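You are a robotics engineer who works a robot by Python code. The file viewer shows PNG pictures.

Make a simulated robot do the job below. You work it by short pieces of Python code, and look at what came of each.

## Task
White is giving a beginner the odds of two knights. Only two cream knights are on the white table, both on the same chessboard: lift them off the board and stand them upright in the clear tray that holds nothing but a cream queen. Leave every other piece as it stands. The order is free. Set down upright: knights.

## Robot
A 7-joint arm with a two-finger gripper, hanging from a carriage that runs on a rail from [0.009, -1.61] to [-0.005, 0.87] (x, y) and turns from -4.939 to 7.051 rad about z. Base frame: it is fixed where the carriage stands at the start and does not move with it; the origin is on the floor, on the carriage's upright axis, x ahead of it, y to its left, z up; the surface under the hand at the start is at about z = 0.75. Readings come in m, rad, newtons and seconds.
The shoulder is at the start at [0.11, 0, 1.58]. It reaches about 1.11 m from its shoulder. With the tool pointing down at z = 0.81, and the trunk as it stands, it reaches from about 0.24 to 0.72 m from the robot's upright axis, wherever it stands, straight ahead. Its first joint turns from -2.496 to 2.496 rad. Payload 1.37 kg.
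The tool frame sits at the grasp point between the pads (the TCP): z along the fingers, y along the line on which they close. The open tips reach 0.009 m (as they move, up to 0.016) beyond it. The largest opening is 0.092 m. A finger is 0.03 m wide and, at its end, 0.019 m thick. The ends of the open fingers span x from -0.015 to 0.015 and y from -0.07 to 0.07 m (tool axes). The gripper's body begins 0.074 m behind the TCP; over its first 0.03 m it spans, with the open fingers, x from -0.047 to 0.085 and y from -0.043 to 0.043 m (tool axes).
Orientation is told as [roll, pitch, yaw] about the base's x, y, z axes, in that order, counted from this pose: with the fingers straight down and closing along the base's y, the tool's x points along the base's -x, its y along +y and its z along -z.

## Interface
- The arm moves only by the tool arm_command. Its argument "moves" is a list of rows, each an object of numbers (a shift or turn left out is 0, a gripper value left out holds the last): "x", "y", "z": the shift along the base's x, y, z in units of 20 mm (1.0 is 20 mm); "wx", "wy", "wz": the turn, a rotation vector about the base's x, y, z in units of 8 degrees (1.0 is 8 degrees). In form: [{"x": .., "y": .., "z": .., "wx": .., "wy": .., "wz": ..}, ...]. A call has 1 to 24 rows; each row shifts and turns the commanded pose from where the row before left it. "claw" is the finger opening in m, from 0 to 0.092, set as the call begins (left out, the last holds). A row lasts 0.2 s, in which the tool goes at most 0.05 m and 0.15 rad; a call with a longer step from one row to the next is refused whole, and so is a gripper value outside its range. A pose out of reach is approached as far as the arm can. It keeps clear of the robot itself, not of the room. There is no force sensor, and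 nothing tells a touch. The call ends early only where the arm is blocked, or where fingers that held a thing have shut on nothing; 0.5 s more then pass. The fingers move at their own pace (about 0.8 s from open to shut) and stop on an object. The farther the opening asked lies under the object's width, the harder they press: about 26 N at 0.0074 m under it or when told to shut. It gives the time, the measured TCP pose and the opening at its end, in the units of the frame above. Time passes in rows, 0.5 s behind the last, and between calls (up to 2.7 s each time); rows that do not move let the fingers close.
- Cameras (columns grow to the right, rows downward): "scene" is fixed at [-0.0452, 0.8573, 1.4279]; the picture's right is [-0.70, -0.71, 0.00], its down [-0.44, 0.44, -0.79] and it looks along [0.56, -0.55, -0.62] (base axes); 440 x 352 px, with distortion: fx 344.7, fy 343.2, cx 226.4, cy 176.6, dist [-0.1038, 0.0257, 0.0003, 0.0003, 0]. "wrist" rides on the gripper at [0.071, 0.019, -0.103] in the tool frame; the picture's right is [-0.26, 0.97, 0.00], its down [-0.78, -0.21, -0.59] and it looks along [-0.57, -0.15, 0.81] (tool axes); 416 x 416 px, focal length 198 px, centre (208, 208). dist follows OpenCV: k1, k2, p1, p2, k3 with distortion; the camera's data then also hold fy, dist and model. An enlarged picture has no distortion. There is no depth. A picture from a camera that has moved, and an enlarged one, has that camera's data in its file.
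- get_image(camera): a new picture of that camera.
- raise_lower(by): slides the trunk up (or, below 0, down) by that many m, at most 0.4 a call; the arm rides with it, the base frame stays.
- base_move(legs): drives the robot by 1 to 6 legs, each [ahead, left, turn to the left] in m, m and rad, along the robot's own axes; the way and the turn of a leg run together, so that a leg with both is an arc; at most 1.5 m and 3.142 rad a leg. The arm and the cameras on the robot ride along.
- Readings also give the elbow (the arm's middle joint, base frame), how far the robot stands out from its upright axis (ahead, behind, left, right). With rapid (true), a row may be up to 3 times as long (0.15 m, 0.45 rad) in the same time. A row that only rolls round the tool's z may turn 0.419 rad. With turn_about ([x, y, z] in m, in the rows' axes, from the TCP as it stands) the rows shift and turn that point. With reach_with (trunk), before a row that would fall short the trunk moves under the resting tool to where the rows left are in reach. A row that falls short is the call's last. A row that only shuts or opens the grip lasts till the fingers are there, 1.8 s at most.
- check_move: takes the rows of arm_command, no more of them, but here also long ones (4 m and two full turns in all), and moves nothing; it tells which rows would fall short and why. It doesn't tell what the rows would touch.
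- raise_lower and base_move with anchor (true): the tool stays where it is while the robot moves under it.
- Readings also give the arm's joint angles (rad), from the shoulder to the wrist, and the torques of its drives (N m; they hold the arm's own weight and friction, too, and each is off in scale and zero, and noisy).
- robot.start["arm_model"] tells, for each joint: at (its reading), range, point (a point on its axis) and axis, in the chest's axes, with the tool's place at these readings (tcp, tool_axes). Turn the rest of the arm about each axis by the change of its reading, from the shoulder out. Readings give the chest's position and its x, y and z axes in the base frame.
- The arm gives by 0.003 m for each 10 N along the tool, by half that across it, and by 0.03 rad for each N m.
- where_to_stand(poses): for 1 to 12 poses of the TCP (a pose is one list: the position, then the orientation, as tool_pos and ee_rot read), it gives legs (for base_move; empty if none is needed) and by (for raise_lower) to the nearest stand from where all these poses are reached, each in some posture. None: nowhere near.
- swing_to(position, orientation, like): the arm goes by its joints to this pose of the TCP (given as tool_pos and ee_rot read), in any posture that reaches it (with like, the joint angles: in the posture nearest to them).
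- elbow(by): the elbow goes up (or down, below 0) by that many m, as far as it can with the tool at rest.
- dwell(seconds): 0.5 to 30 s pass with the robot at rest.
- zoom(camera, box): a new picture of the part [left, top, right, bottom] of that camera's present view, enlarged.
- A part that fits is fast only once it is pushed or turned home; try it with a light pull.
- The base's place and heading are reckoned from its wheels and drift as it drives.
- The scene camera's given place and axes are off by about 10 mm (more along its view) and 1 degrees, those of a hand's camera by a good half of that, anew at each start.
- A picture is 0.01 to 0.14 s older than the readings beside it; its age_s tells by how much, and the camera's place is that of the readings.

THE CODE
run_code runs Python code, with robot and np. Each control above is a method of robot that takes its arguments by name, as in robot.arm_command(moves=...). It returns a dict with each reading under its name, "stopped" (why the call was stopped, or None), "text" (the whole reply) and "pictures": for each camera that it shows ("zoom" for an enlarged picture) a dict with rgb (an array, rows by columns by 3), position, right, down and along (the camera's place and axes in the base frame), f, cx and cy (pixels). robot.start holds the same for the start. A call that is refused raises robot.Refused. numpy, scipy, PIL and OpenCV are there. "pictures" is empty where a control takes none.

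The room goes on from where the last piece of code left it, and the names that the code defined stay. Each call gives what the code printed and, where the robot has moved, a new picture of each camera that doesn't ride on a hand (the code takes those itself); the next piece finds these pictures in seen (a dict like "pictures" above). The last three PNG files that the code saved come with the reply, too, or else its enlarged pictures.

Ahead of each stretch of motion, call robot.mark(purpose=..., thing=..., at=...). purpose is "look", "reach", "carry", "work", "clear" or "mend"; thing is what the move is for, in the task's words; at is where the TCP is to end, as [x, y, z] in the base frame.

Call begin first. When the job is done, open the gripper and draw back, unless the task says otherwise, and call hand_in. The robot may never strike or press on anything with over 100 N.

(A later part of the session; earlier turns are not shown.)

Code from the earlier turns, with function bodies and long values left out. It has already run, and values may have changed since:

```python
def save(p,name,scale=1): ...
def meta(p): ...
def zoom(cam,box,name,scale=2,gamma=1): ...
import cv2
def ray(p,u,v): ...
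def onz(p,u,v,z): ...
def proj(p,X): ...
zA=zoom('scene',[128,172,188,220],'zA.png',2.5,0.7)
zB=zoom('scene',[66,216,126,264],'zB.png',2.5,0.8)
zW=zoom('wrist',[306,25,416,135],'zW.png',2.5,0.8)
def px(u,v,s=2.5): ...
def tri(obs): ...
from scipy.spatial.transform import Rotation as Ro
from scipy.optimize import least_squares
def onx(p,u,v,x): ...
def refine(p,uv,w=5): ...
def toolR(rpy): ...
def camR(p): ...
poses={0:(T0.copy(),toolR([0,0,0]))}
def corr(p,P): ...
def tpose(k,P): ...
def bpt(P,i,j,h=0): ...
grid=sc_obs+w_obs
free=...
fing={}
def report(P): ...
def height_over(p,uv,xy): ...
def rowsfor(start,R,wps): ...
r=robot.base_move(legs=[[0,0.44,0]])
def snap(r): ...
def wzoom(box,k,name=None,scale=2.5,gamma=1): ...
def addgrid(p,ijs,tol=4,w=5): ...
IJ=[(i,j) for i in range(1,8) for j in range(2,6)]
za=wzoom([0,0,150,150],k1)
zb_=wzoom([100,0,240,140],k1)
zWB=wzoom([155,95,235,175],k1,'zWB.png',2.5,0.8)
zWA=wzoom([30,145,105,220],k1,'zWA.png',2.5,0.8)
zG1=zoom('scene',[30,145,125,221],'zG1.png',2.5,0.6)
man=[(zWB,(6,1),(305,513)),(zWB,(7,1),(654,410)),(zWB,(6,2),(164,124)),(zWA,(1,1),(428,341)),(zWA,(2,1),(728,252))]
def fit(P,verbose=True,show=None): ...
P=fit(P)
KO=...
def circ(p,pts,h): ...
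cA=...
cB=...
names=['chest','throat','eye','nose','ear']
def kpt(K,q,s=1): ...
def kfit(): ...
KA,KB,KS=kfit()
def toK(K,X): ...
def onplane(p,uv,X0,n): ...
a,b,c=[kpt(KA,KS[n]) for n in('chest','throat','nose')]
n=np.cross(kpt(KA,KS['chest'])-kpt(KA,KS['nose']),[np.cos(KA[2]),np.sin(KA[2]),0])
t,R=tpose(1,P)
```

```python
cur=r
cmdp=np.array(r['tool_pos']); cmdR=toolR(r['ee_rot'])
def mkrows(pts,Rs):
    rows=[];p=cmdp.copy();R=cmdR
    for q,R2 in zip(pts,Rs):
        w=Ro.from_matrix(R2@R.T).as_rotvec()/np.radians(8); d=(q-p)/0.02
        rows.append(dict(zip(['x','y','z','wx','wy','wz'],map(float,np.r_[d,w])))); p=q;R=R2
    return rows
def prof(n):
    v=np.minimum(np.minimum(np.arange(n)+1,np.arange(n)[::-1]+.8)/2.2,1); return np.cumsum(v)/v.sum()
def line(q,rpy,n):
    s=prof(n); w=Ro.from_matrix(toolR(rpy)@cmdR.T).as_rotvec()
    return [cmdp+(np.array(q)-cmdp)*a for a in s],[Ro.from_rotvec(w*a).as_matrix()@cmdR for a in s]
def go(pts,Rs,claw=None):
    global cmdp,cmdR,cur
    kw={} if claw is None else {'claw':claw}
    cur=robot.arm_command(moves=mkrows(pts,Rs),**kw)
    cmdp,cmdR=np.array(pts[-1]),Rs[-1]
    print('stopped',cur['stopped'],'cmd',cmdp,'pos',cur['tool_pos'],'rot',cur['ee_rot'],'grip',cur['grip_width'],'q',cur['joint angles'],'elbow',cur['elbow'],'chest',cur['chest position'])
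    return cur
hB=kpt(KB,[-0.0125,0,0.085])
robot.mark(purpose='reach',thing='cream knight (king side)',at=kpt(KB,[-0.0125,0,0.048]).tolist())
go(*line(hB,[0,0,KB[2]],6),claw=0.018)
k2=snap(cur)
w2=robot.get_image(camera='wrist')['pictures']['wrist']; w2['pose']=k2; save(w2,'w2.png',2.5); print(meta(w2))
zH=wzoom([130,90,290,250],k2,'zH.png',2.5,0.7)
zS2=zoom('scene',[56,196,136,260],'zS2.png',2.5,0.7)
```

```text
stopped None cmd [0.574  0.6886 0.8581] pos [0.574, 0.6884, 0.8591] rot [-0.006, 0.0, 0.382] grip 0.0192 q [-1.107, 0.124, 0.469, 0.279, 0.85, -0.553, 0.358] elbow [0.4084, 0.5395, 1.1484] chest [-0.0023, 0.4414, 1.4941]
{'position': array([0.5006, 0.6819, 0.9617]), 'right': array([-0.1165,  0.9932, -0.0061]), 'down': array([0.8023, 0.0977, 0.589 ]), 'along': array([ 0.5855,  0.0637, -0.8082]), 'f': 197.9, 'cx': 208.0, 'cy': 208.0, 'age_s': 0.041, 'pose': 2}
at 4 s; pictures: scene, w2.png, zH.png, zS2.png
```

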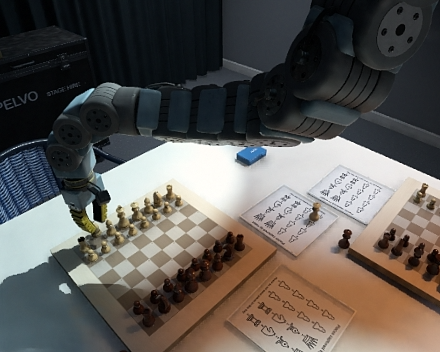

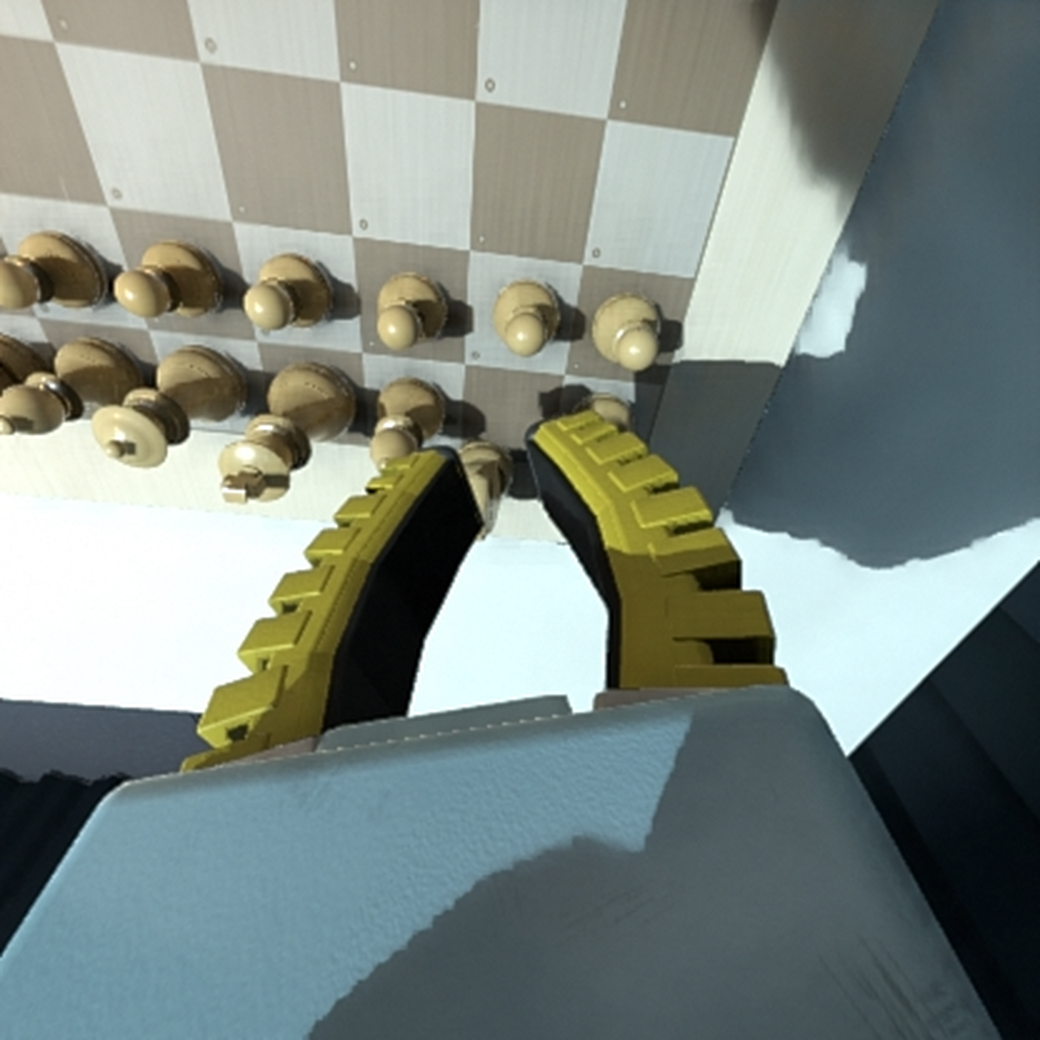

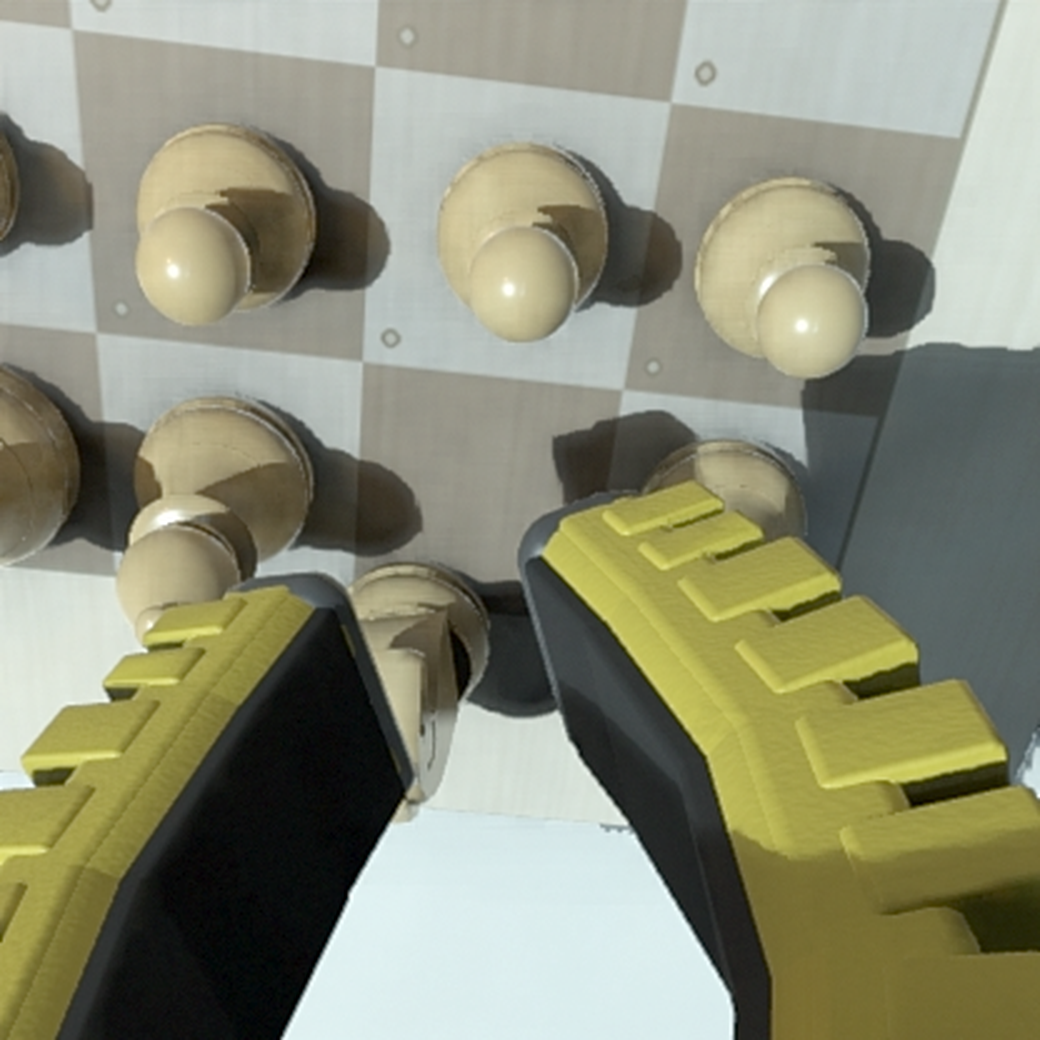

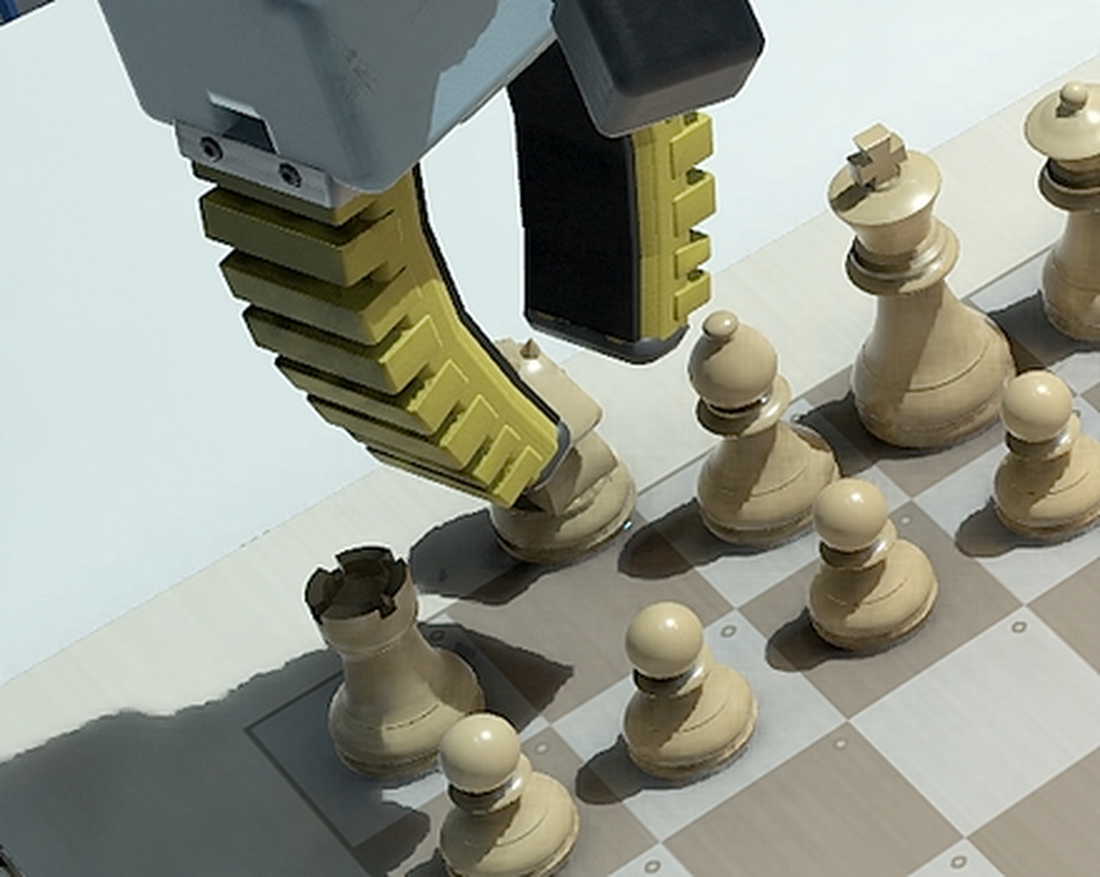

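```python
zc=wzoom([0,0,170,170],k2); zd=wzoom([120,0,290,170],k2)
IJ1=[(i,j) for i in range(1,8) for j in range(1,6)]
for z in (zc,zd,zH): print(addgrid(z,IJ1,8))
free['pg'].append((zH,px(523,283))); free['ph'].append((zH,px(812,321)))
fing['g0']=[(zH,px(692,481),1,1,2),(zH,px(163,609),1,-1,2),(zS2,px(508,508),1,1,2),(zS2,px(710,300),1,-1,2)]
fing['g2']=[(zH,px(796,537),1,1,2),(zH,px(64,707),1,-1,2),(zS2,px(715,211),1,-1,2)]
fing['g1']=[(zH,px(734,511),1,1,2),(zH,px(126,656),1,-1,2)]
fing['g3']=[(zH,px(865,597),1,1,2),(zS2,px(712,150),1,-1,2)]
P=fit(P,show=['s','w','b','pose','g','pg','ph'])
t,R=tpose(2,P)
for n,o in [('pad -y front',[(zH,(337,611)),(zS2,(632,340))]),('pad -y rear',[(zH,(410,785)),(zS2,(527,312))]),('pad +y front',[(zH,(540,558)),(zS2,(557,425))]),('cap -y',[(zH,(300,573)),(zS2,(650,361))])]:
    X,e=tri([(corr(p,P),px(*uv)) for p,uv in o]); print(n,R.T@(X-t)*1000,e,'height over board',X[2]-P['b'][2])
zN1=wzoom([160,160,230,230],k2,'zN1.png',2.5,0.7)
zN2=zoom('scene',[76,208,126,248],'zN2.png',2.5,0.7)
zN3=zoom('scene',[60,170,200,282],'zN3.png',2.5,0.8)
```

```text
[((2, 1), [2.7, 0.1]), ((3, 1), [1.6, -0.1]), ((3, 2), [2.6, 1.2]), ((3, 3), [4.0, 3.7]), ((4, 1), [1.0, -0.1]), ((4, 2), [1.6, 1.1]), ((4, 3), [2.6, 3.3]), ((5, 1), [0.1, -0.2]), ((5, 2), [0.3, 0.9]), ((5, 3), [0.7, 3.0])]
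[((5, 1), [0.2, -0.1]), ((5, 2), [0.5, 0.9]), ((5, 3), [0.7, 3.0]), ((6, 1), [-0.8, -0.1]), ((6, 2), [-0.8, 0.7]), ((6, 3), [-1.0, 2.5]), ((7, 1), [-1.4, -0.3]), ((7, 2), [-1.7, 0.6]), ((7, 3), [-2.2, 2.2])]
[((5, 1), [0.3, -0.2]), ((6, 1), [-0.8, -0.2]), ((6, 2), [-0.9, 0.8]), ((7, 1), [-1.5, -0.3]), ((7, 2), [-1.8, 0.6])]
{'prior': 0.79, 'poses': 0.4, 'grid': 0.56, 'free': 0.32, 'fing': 0.33, 'tz': 0.25}
s [-0.0033  0.0151  0.0103 -0.0037  0.0036 -0.009 ] [0.0036 0.0018 0.0042 0.001  0.0013 0.002 ]
w [-0.0013  0.0035  0.0011 -0.0043 -0.0063 -0.0102] [0.0005 0.0003 0.0034 0.0009 0.0012 0.0017]
b [0.612  0.435  0.7703 0.0177 0.0394] [0.0008 0.0015 0.0037 0.0019 0.0002]
pose0 [ 0.0018  0.0066  0.0001  0.0001 -0.0003  0.0011] [0.0009 0.0024 0.0004 0.0009 0.0009 0.0014]
bx1 [0.6122 0.0609 0.771 ] [0.0017 0.0037 0.0039]
bx2 [0.5535 0.059  0.7695] [0.0015 0.0037 0.0038]
bx3 [0.5529 0.1508 0.77  ] [0.0013 0.0031 0.0038]
bx4 [0.612  0.1518 0.7701] [0.0015 0.0031 0.0038]
pose1 [ 0.0002 -0.0001 -0.0005 -0.0002 -0.0004  0.    ] [0.0004 0.0004 0.0004 0.0008 0.0009 0.0007]
pg [0.547  0.6916 0.7963] [0.0006 0.0004 0.0037]
ph [0.5469 0.7284 0.7963] [0.0006 0.0005 0.0037]
ballB [0.5889 0.6505 0.8191] [0.0007 0.0006 0.0037]
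ballA [0.5889 0.5316 0.8189] [0.0007 0.0011 0.0037]
pose2 [-0.0002  0.0001  0.0004  0.0001  0.0007  0.    ] [0.0004 0.0004 0.0005 0.0008 0.001  0.0007]
g0 [0.0148 0.0277 0.0154] [0.0004 0.0004 0.0036]
g2 [ 0.0149  0.0345 -0.0008] [0.0004 0.0005 0.0036]
g1 [0.0148 0.0302 0.0069] [0.0004 0.0005 0.0037]
g3 [ 0.0149  0.0377 -0.013 ] [0.0005 0.0005 0.0036]
pad -y front [12.9215 -9.3843  9.8025] [0.0002, 0.0002] height over board 0.07945207169459789
pad -y rear [-11.4526  -9.4104  12.2819] [0.0001, 0.0001] height over board 0.07695785871505434
pad +y front [12.3845 11.2313 11.996 ] [0.0002, 0.0002] height over board 0.07714225122413088
cap -y [ 12.4617 -13.6142  19.2934] [0.001, 0.001] height over board 0.06998490712383443
at 4 s; pictures: zN1.png, zN2.png, zN3.png
```

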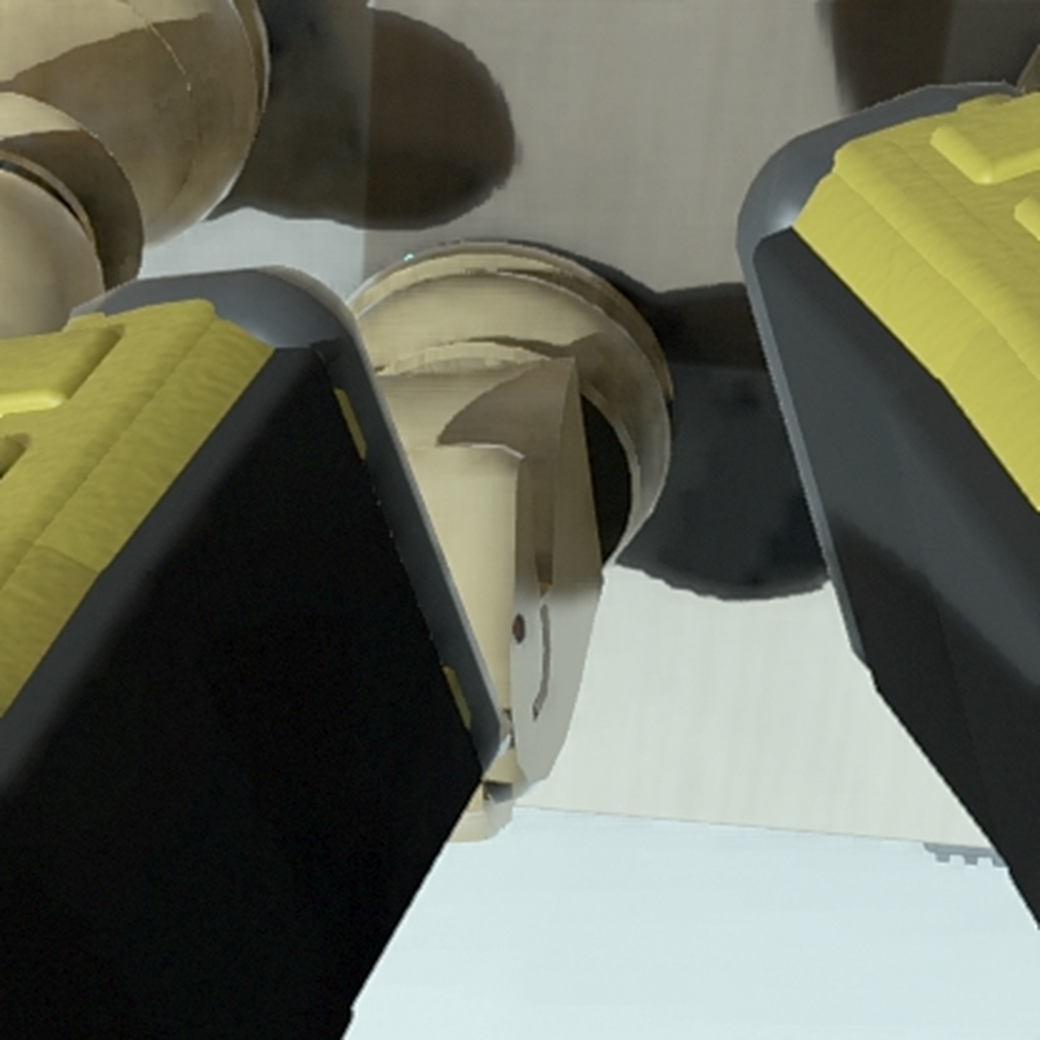

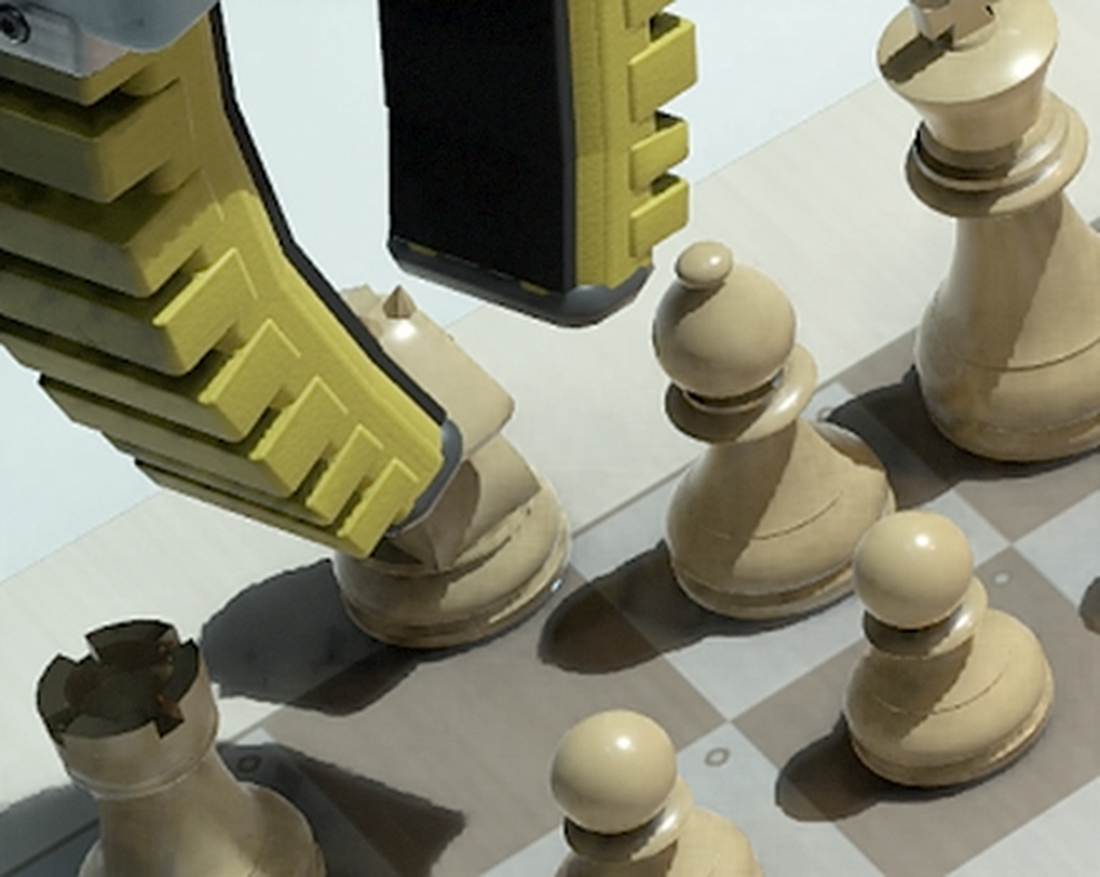

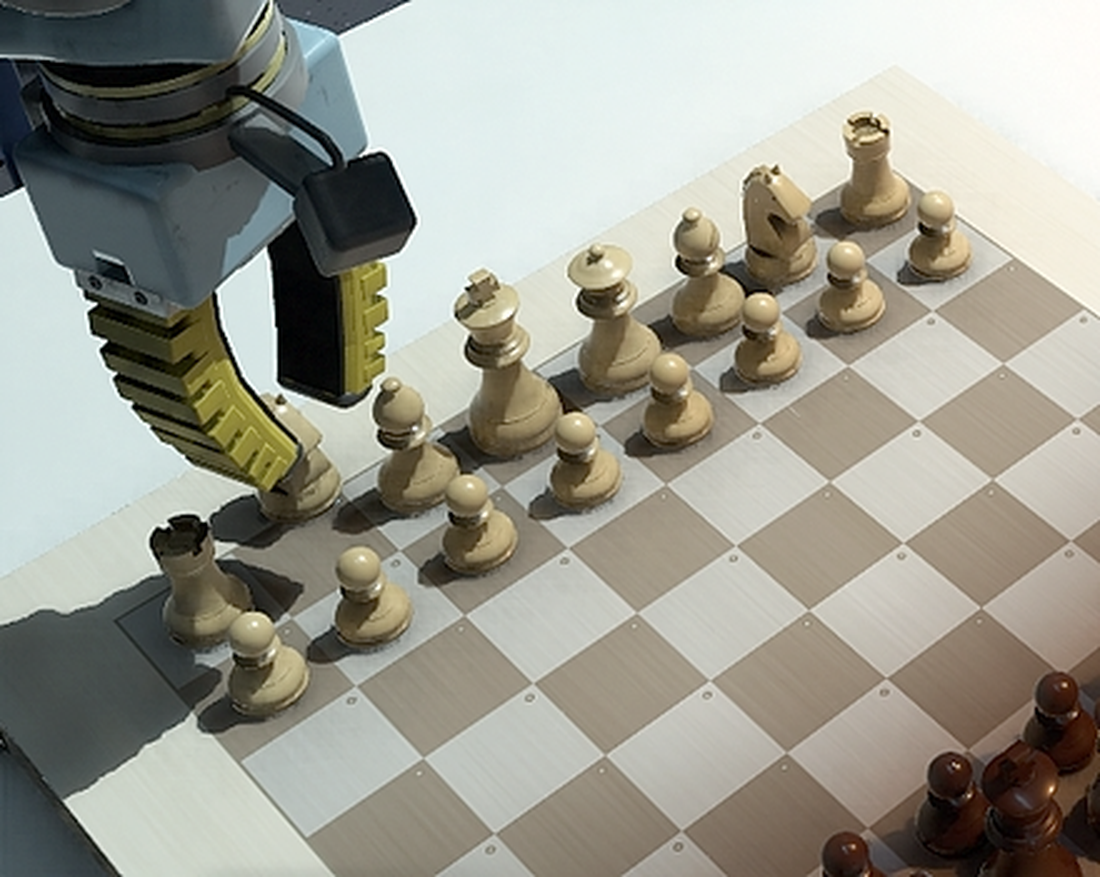

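```python
cA=[circ(zA,[(474,618),(500,641),(545,651),(590,643),(625,620),(641,590)],0.001),circ(zW,[(720,583),(660,597),(600,642),(562,700),(549,750),(565,795),(600,810)],0.002)]
cB=[circ(zB,[(490,505),(520,532),(570,543),(620,532),(645,517),(685,445)],0.001),circ(zWB,[(432,580),(470,520),(545,493),(620,515),(665,580),(672,640),(655,695)],0.002)]
KA,KB0,KS=kfit()
c1=circ(zN2,[(342,600),(375,636),(430,650),(490,638),(540,606),(568,565)],0.001)
c2=circ(zN1,[(350,298),(410,255),(490,239),(580,262),(645,322),(671,390)],0.002)
print(c1,c2)
def kpose(obs,cs,x0):
    def f(x):
        return np.concatenate([proj(corr(p,P),kpt(x,KS[n],s))[0]-px(*uv) for n,s,p,uv in obs]+[(x[:2]-c[:2])/0.0005 for c in cs])
    s=least_squares(f,x0,x_scale=[.001,.001,.05],loss='soft_l1'); print(s.x,np.round(s.fun,1)); return s.x
KB=kpose([('chest',1,zN1,(574,358)),('chest',1,zN2,(437,569)),('eye',1,zN1,(518,628)),('nose',1,zN1,(521,462)),('nose',-1,zN2,(513,400)),('ear',-1,zN2,(399,284))],[c1,c2],[0.615,0.684,0.2])
for k in('ballB','pg','rookB'): print(k,toK(KB,P[k])*1000)
```

```text
rms 0.9333625373373732 [0.592  0.497  0.3014 0.5859 0.6931 0.3831]
{'chest': array([-0.0092,  0.0077,  0.0124]), 'throat': array([-0.0019,  0.0059,  0.029 ]), 'eye': array([-0.0055,  0.0049,  0.039 ]), 'nose': array([-0.0136,  0.0057,  0.0323]), 'ear': array([-0.0028,  0.0028,  0.049 ])}
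[0.613  0.6814 0.0135] [0.6126 0.6816 0.0131]
[0.6134 0.6813 0.2148] [-0.5  1.   0.1  1.2  0.2 -0.4 -0.3 -0.7 -0.5  1.1 -0.2  0.1  0.7 -0.2
  1.6 -0.6]
ballB [-30.4245 -24.8718  48.8128]
pg [-62.6722  24.2259  26.0297]
rookB [-16.8312  51.8871  39.6229]
at 4 s; pictures: none, as the robot has not moved
```

```python
gB=kpt(KB,[-0.001,0,0.047])
robot.mark(purpose='reach',thing='cream knight (king side)',at=gB.tolist())
go(*line(kpt(KB,[-0.001,0,0.075]),[0,0,KB[2]],4))
def relcheck(K,name='zH.png',box=[130,90,290,250]):
    k=snap(cur); P['pose%d'%k]=np.zeros(6); n0=len(grid)
    zs=[wzoom([0,0,170,170],k),wzoom([120,0,290,170],k),wzoom([246,0,416,170],k),wzoom(box,k,name,2.5,0.7)]
    for z in zs: addgrid(z,IJ1,10)
    ob=grid[n0:]
    def f(x):
        P['pose%d'%k]=x
        return np.concatenate([(proj(corr(p,P),bpt(P,*ij))[0]-uv)/0.4 for p,ij,uv in ob]+[x/([.002]*3+[.002]*3)])
    s=least_squares(f,np.zeros(6),x_scale=.001,loss='soft_l1'); P['pose%d'%k]=s.x
    t,R=tpose(k,P); print(len(ob),'corners rms',np.sqrt(np.mean(s.fun**2)).round(2),'pose corr',s.x,'tip centre in knight frame mm',toK(K,t+R@[0,0,0.014])*1000)
    z=zs[-1]; im=cv2.imread(name)
    for n in names:
        for sg in(1,-1):
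            u=(proj(corr(z,P),kpt(K,KS[n],sg))[0]+.5)*2.5; cv2.circle(im,(int(u[0]),int(u[1])),4,(0,0,255),1)
    cv2.imwrite(name,im); return k,z
k3,zH3=relcheck(KB)
zS3=zoom('scene',[56,190,136,254],'zS3.png',2.5,0.7)
```

```text
stopped None cmd [0.6124 0.6811 0.8453] pos [0.6102, 0.6806, 0.8445] rot [0.0, 0.001, 0.215] grip 0.0192 q [-1.143, 0.176, 0.456, 0.192, 0.75, -0.515, 0.323] elbow [0.42, 0.5662, 1.1535] chest [-0.0024, 0.4415, 1.4941]
14 corners rms 0.31 pose corr [ 0.0014  0.0008  0.0013  0.0014 -0.0002 -0.0004] tip centre in knight frame mm [-1.7233  0.4973 61.5048]
at 6 s; pictures: scene, zH.png, zS3.png
```

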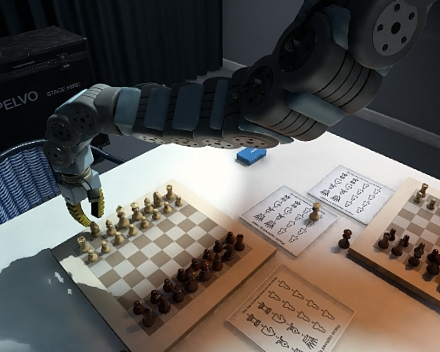

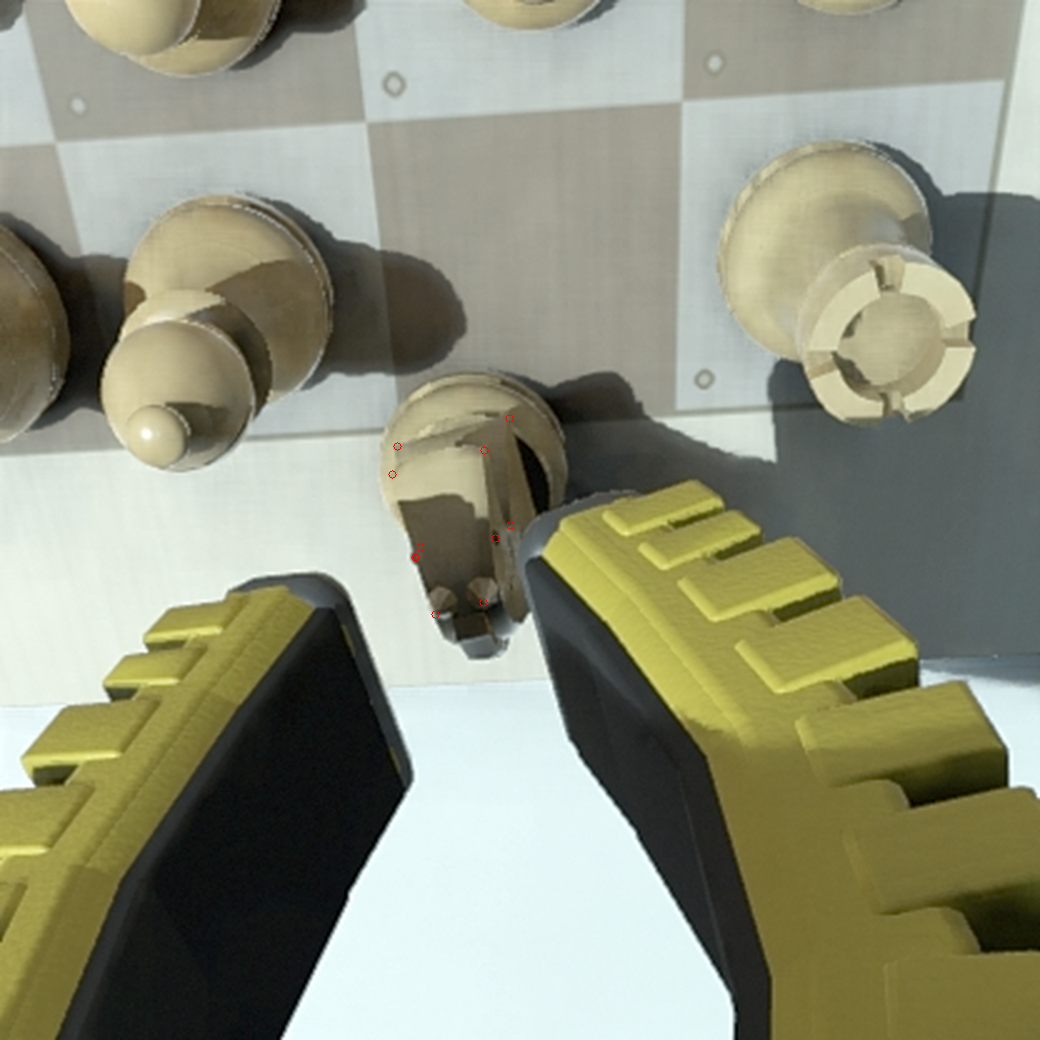

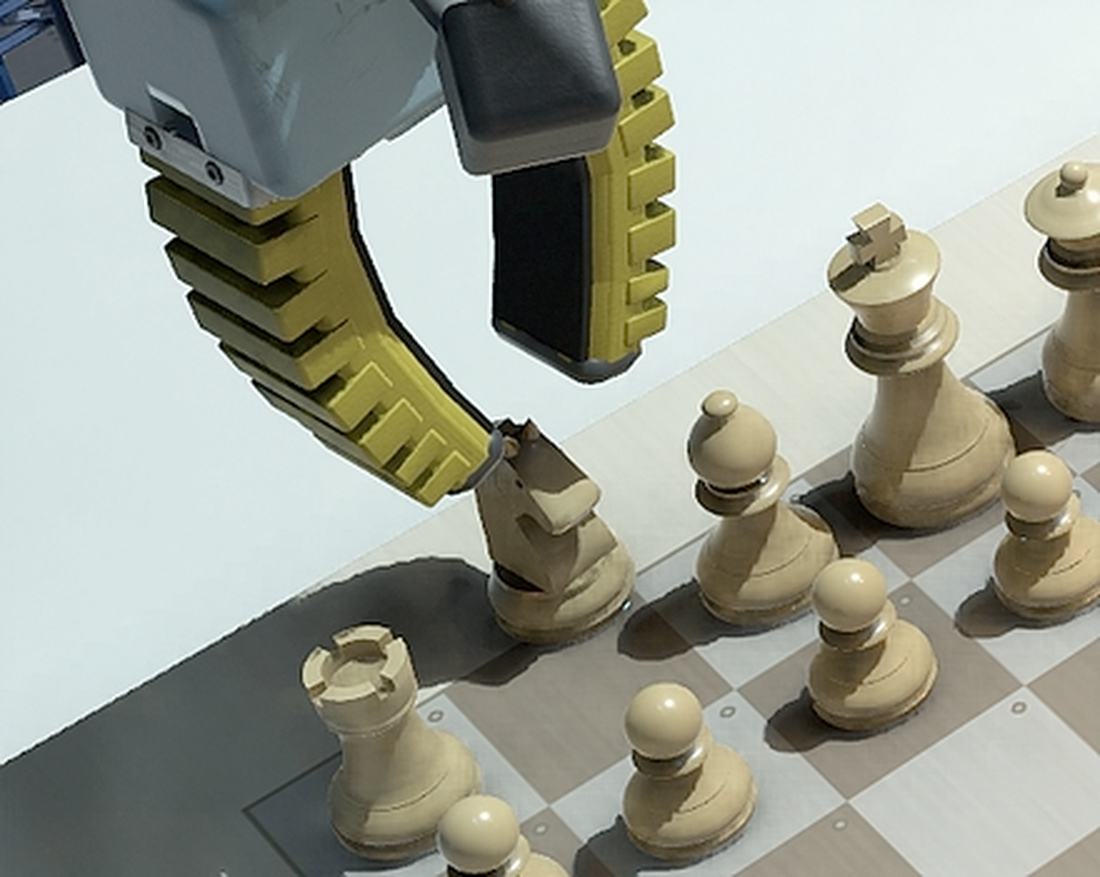

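```python
go(*line(cmdp+[0,-0.0004,-0.0285],[0,0,KB[2]],4))
k4,zH4=relcheck(KB,'zH4.png')
go([cmdp]*3,[cmdR]*3,claw=0.005)
k5,zH5=relcheck(KB,'zH5.png')
zS3=zoom('scene',[56,190,136,254],'zS3.png',2.5,0.7)
```

```text
stopped None cmd [0.6124 0.6807 0.8168] pos [0.6113, 0.6801, 0.8172] rot [0.0, 0.003, 0.215] grip 0.0192 q [-1.178, 0.199, 0.438, 0.14, 0.702, -0.473, 0.241] elbow [0.42, 0.583, 1.1492] chest [-0.0018, 0.4407, 1.4943]
12 corners rms 0.29 pose corr [ 0.0006  0.0006  0.0008  0.0006  0.0001 -0.0001] tip centre in knight frame mm [-1.6382 -0.2778 33.6827]
stopped None cmd [0.6124 0.6807 0.8168] pos [0.6113, 0.6804, 0.8177] rot [0.0, 0.003, 0.215] grip 0.0088 q [-1.178, 0.199, 0.44, 0.14, 0.702, -0.475, 0.243] elbow [0.42, 0.583, 1.1492] chest [-0.0018, 0.4406, 1.4943]
12 corners rms 0.32 pose corr [ 0.0003  0.0013  0.0006  0.0012  0.0004 -0.0007] tip centre in knight frame mm [-1.6799  0.739  33.997 ]
at 8 s; pictures: scene, zH4.png, zH5.png, zS3.png
```

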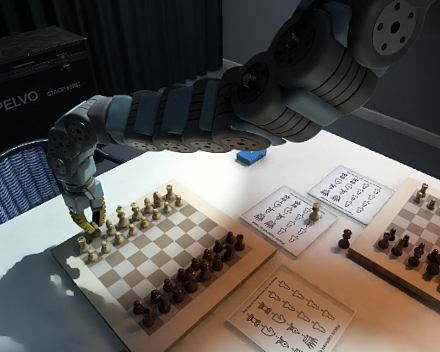

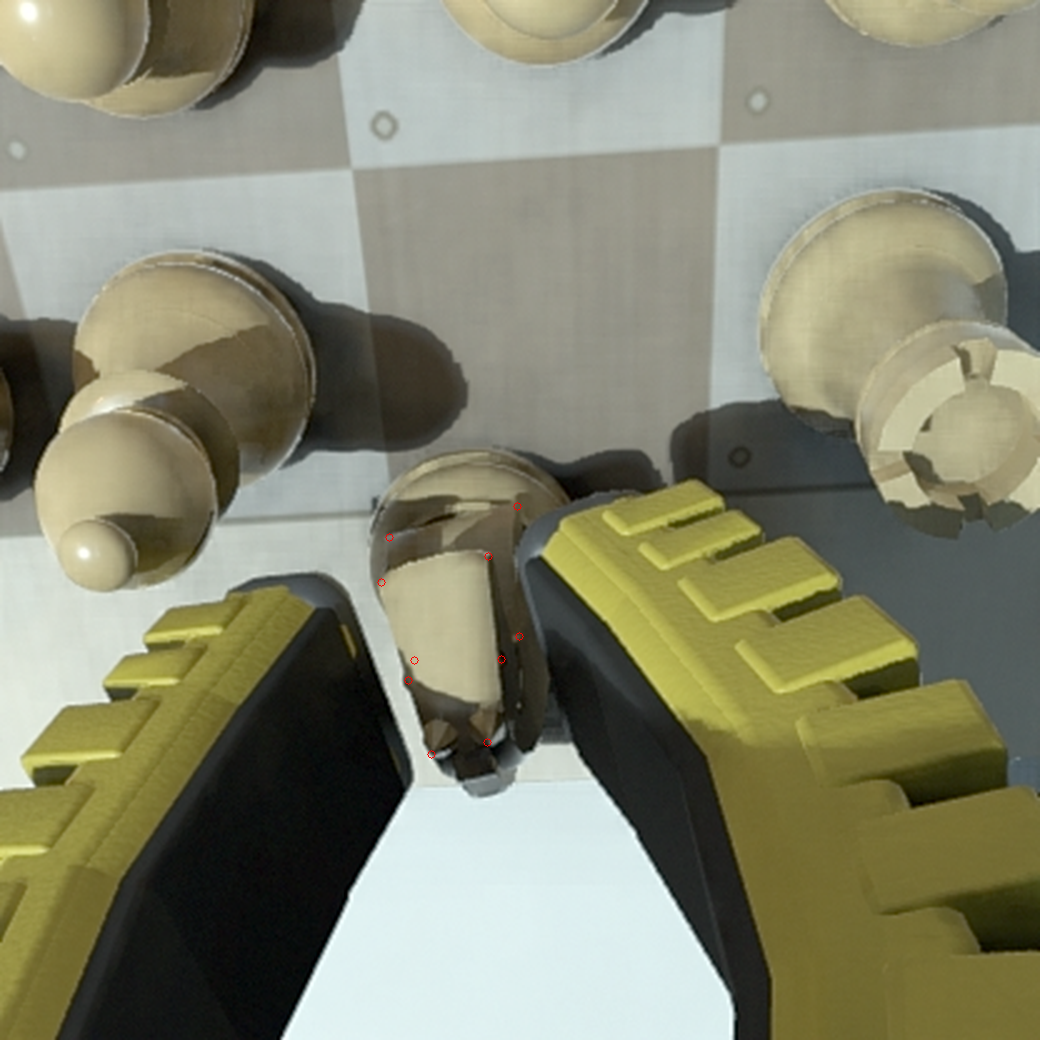

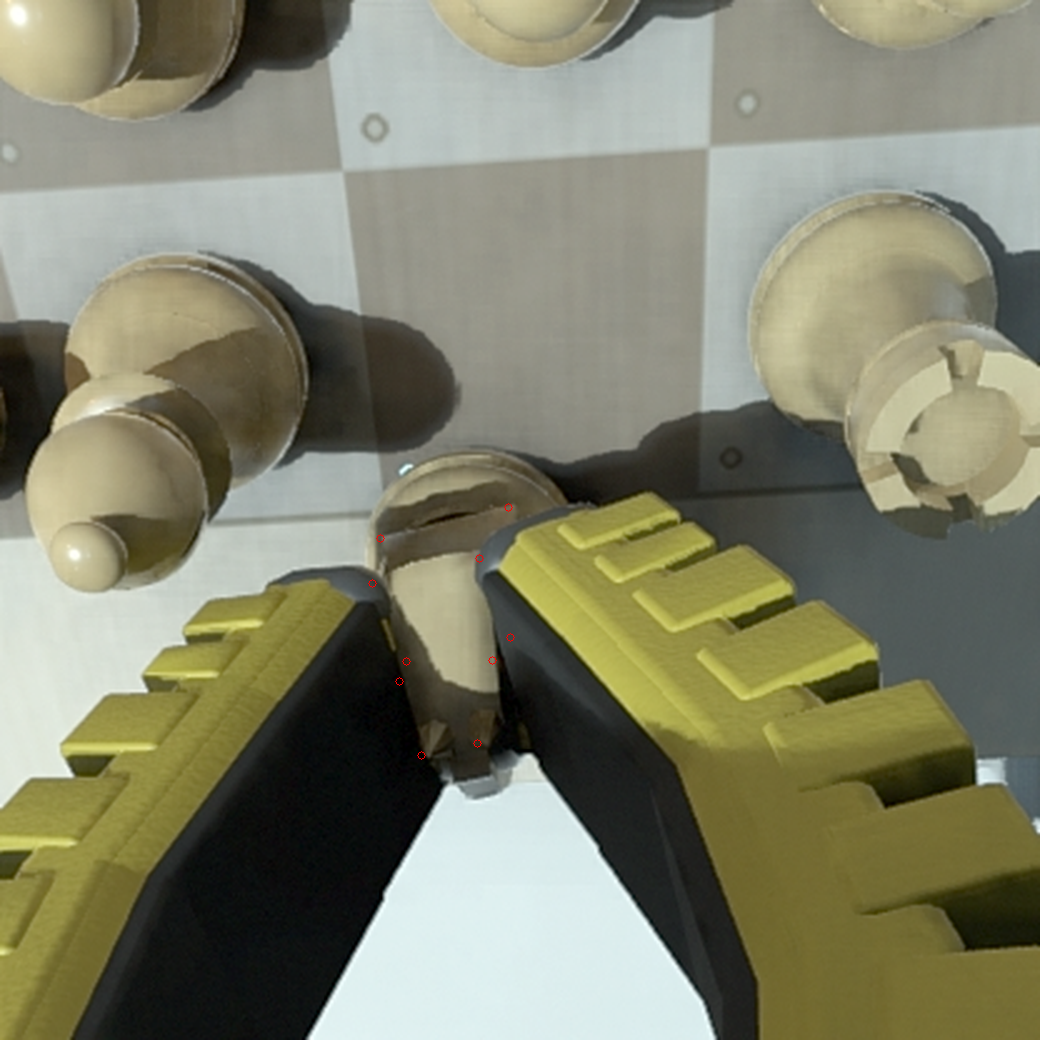

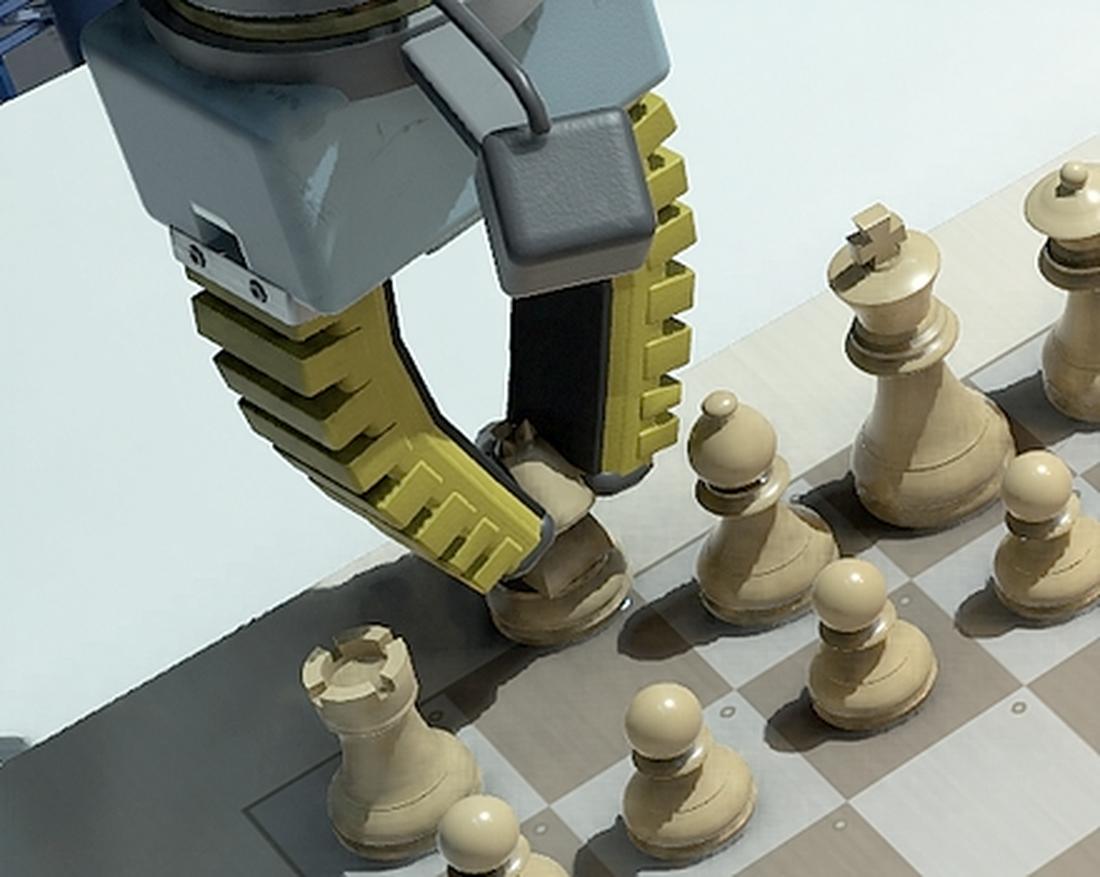

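```python
ztn=zoom('scene',[235,175,345,263],'zt.png',2.5,0.8)
T=corr(ztn,P)
for n,uv,h in [('rim',(482,92),.762),('rim',(1036,408),.762),('rim',(609,806),.762),('rim',(39,394),.762),('kn2',(420,286),.752),('kn1',(522,350),.752),('queen',(780,425),.752)]: print(n,onz(T,*px(*uv),h))
print('table corner',P['tc'])
X=onz(T,*px(416,726),P['b'][2]); print('board corner',X,'bottom',height_over(T,(411,773),X[:2]))
from scipy.interpolate import BSpline
def curve(ctrl,rpy,n):
    C=np.array([cmdp]+[np.array(c,float) for c in ctrl]); m=len(C); kn=np.r_[0,0,np.linspace(0,1,m-1),1,1]
    X=BSpline(kn,C,2)(np.linspace(0,1,800)); L=np.r_[0,np.cumsum(np.linalg.norm(np.diff(X,axis=0),axis=1))]
    i=np.arange(n); v=np.minimum(np.minimum(i+1,i[::-1]+.8)/3.5,1); s=np.cumsum(v)/v.sum()
    pts=[np.array([np.interp(a*L[-1],L,X[:,d]) for d in range(3)]) for a in s]
    w=Ro.from_matrix(toolR(rpy)@cmdR.T).as_rotvec(); e=np.clip((s-.15)/.7,0,1)
    return pts,[Ro.from_rotvec(w*a).as_matrix()@cmdR for a in e]
t2=onz(T,*px(420,286),.752); t1=onz(T,*px(522,350),.752)
path=curve([[*cmdp[:2],0.88],[*cmdp[:2],0.918],[0.58,0.623,0.92],[0.47,0.424,0.91],[t2[0],t2[1],0.87],[t2[0],t2[1],0.822]],[0,0,KB[2]],19)
print(np.array(path[0])); print(robot.check_move(moves=mkrows(*path))['text'])
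```

```text
rim [0.4005 0.1611 0.762 ]
rim [0.203  0.1629 0.762 ]
rim [0.2059 0.3649 0.762 ]
rim [0.4072 0.3594 0.762 ]
kn2 [0.3644 0.2374 0.752 ]
kn1 [0.3261 0.238  0.752 ]
queen [0.2551 0.2106 0.752 ]
table corner [ 0.8707 -0.2349  0.749 ]
board corner [0.2524 0.385  0.7703] bottom (array([0.252 , 0.3847, 0.752 ]), np.float64(0.00026625445834963635))
[[0.6124 0.6807 0.8279]
 [0.6124 0.6807 0.8501]
 [0.6124 0.6807 0.8834]
 [0.6058 0.669  0.9159]
 [0.587  0.6354 0.9191]
 [0.5682 0.6015 0.9184]
 [0.5493 0.5675 0.9171]
 [0.5306 0.5336 0.9155]
 [0.5118 0.4996 0.9136]
 [0.493  0.4658 0.9108]
 [0.4742 0.432  0.9071]
 [0.4553 0.3984 0.9024]
 [0.4365 0.3649 0.8968]
 [0.4177 0.3315 0.8902]
 [0.3991 0.2986 0.8814]
 [0.3813 0.2672 0.8673]
 [0.3693 0.2459 0.8485]
 [0.3649 0.2382 0.8308]
 [0.3644 0.2374 0.822 ]]
every row is in reach
at 8 s; pictures: scene, zt.png
```

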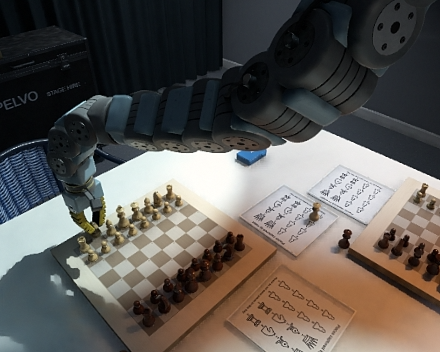

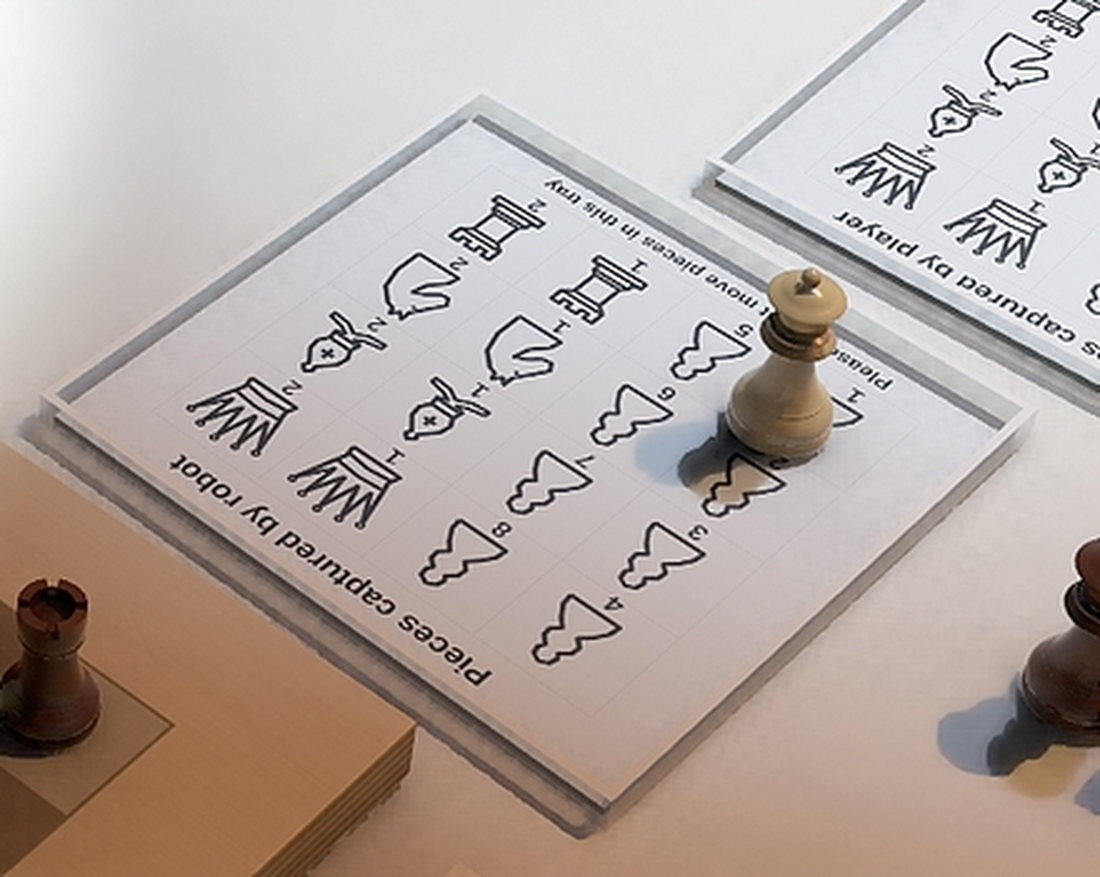

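```python
robot.mark(purpose='carry',thing='cream knight (king side) to the tray with the cream queen',at=[float(t2[0]),float(t2[1]),0.801])
go(*path)
k6=snap(cur); P['pose%d'%k6]=np.zeros(6)
w6=robot.get_image(camera='wrist')['pictures']['wrist']; w6['pose']=k6; save(w6,'w6.png',2.5)
zH6=wzoom([130,90,290,250],k6,'zH6.png',2.5,0.7)
zS6=zoom('scene',[235,175,345,263],'zS6.png',2.5,0.7)
```

```text
stopped None cmd [0.3644 0.2374 0.822 ] pos [0.3633, 0.236, 0.8225] rot [-0.001, 0.001, 0.215] grip 0.0084 q [0.379, -0.061, 0.51, 0.504, 0.993, -0.543, -0.22] elbow [0.141, 0.2401, 1.1187] chest [-0.0023, 0.4414, 1.4942]
at 12 s; pictures: scene, w6.png, zH6.png, zS6.png
```

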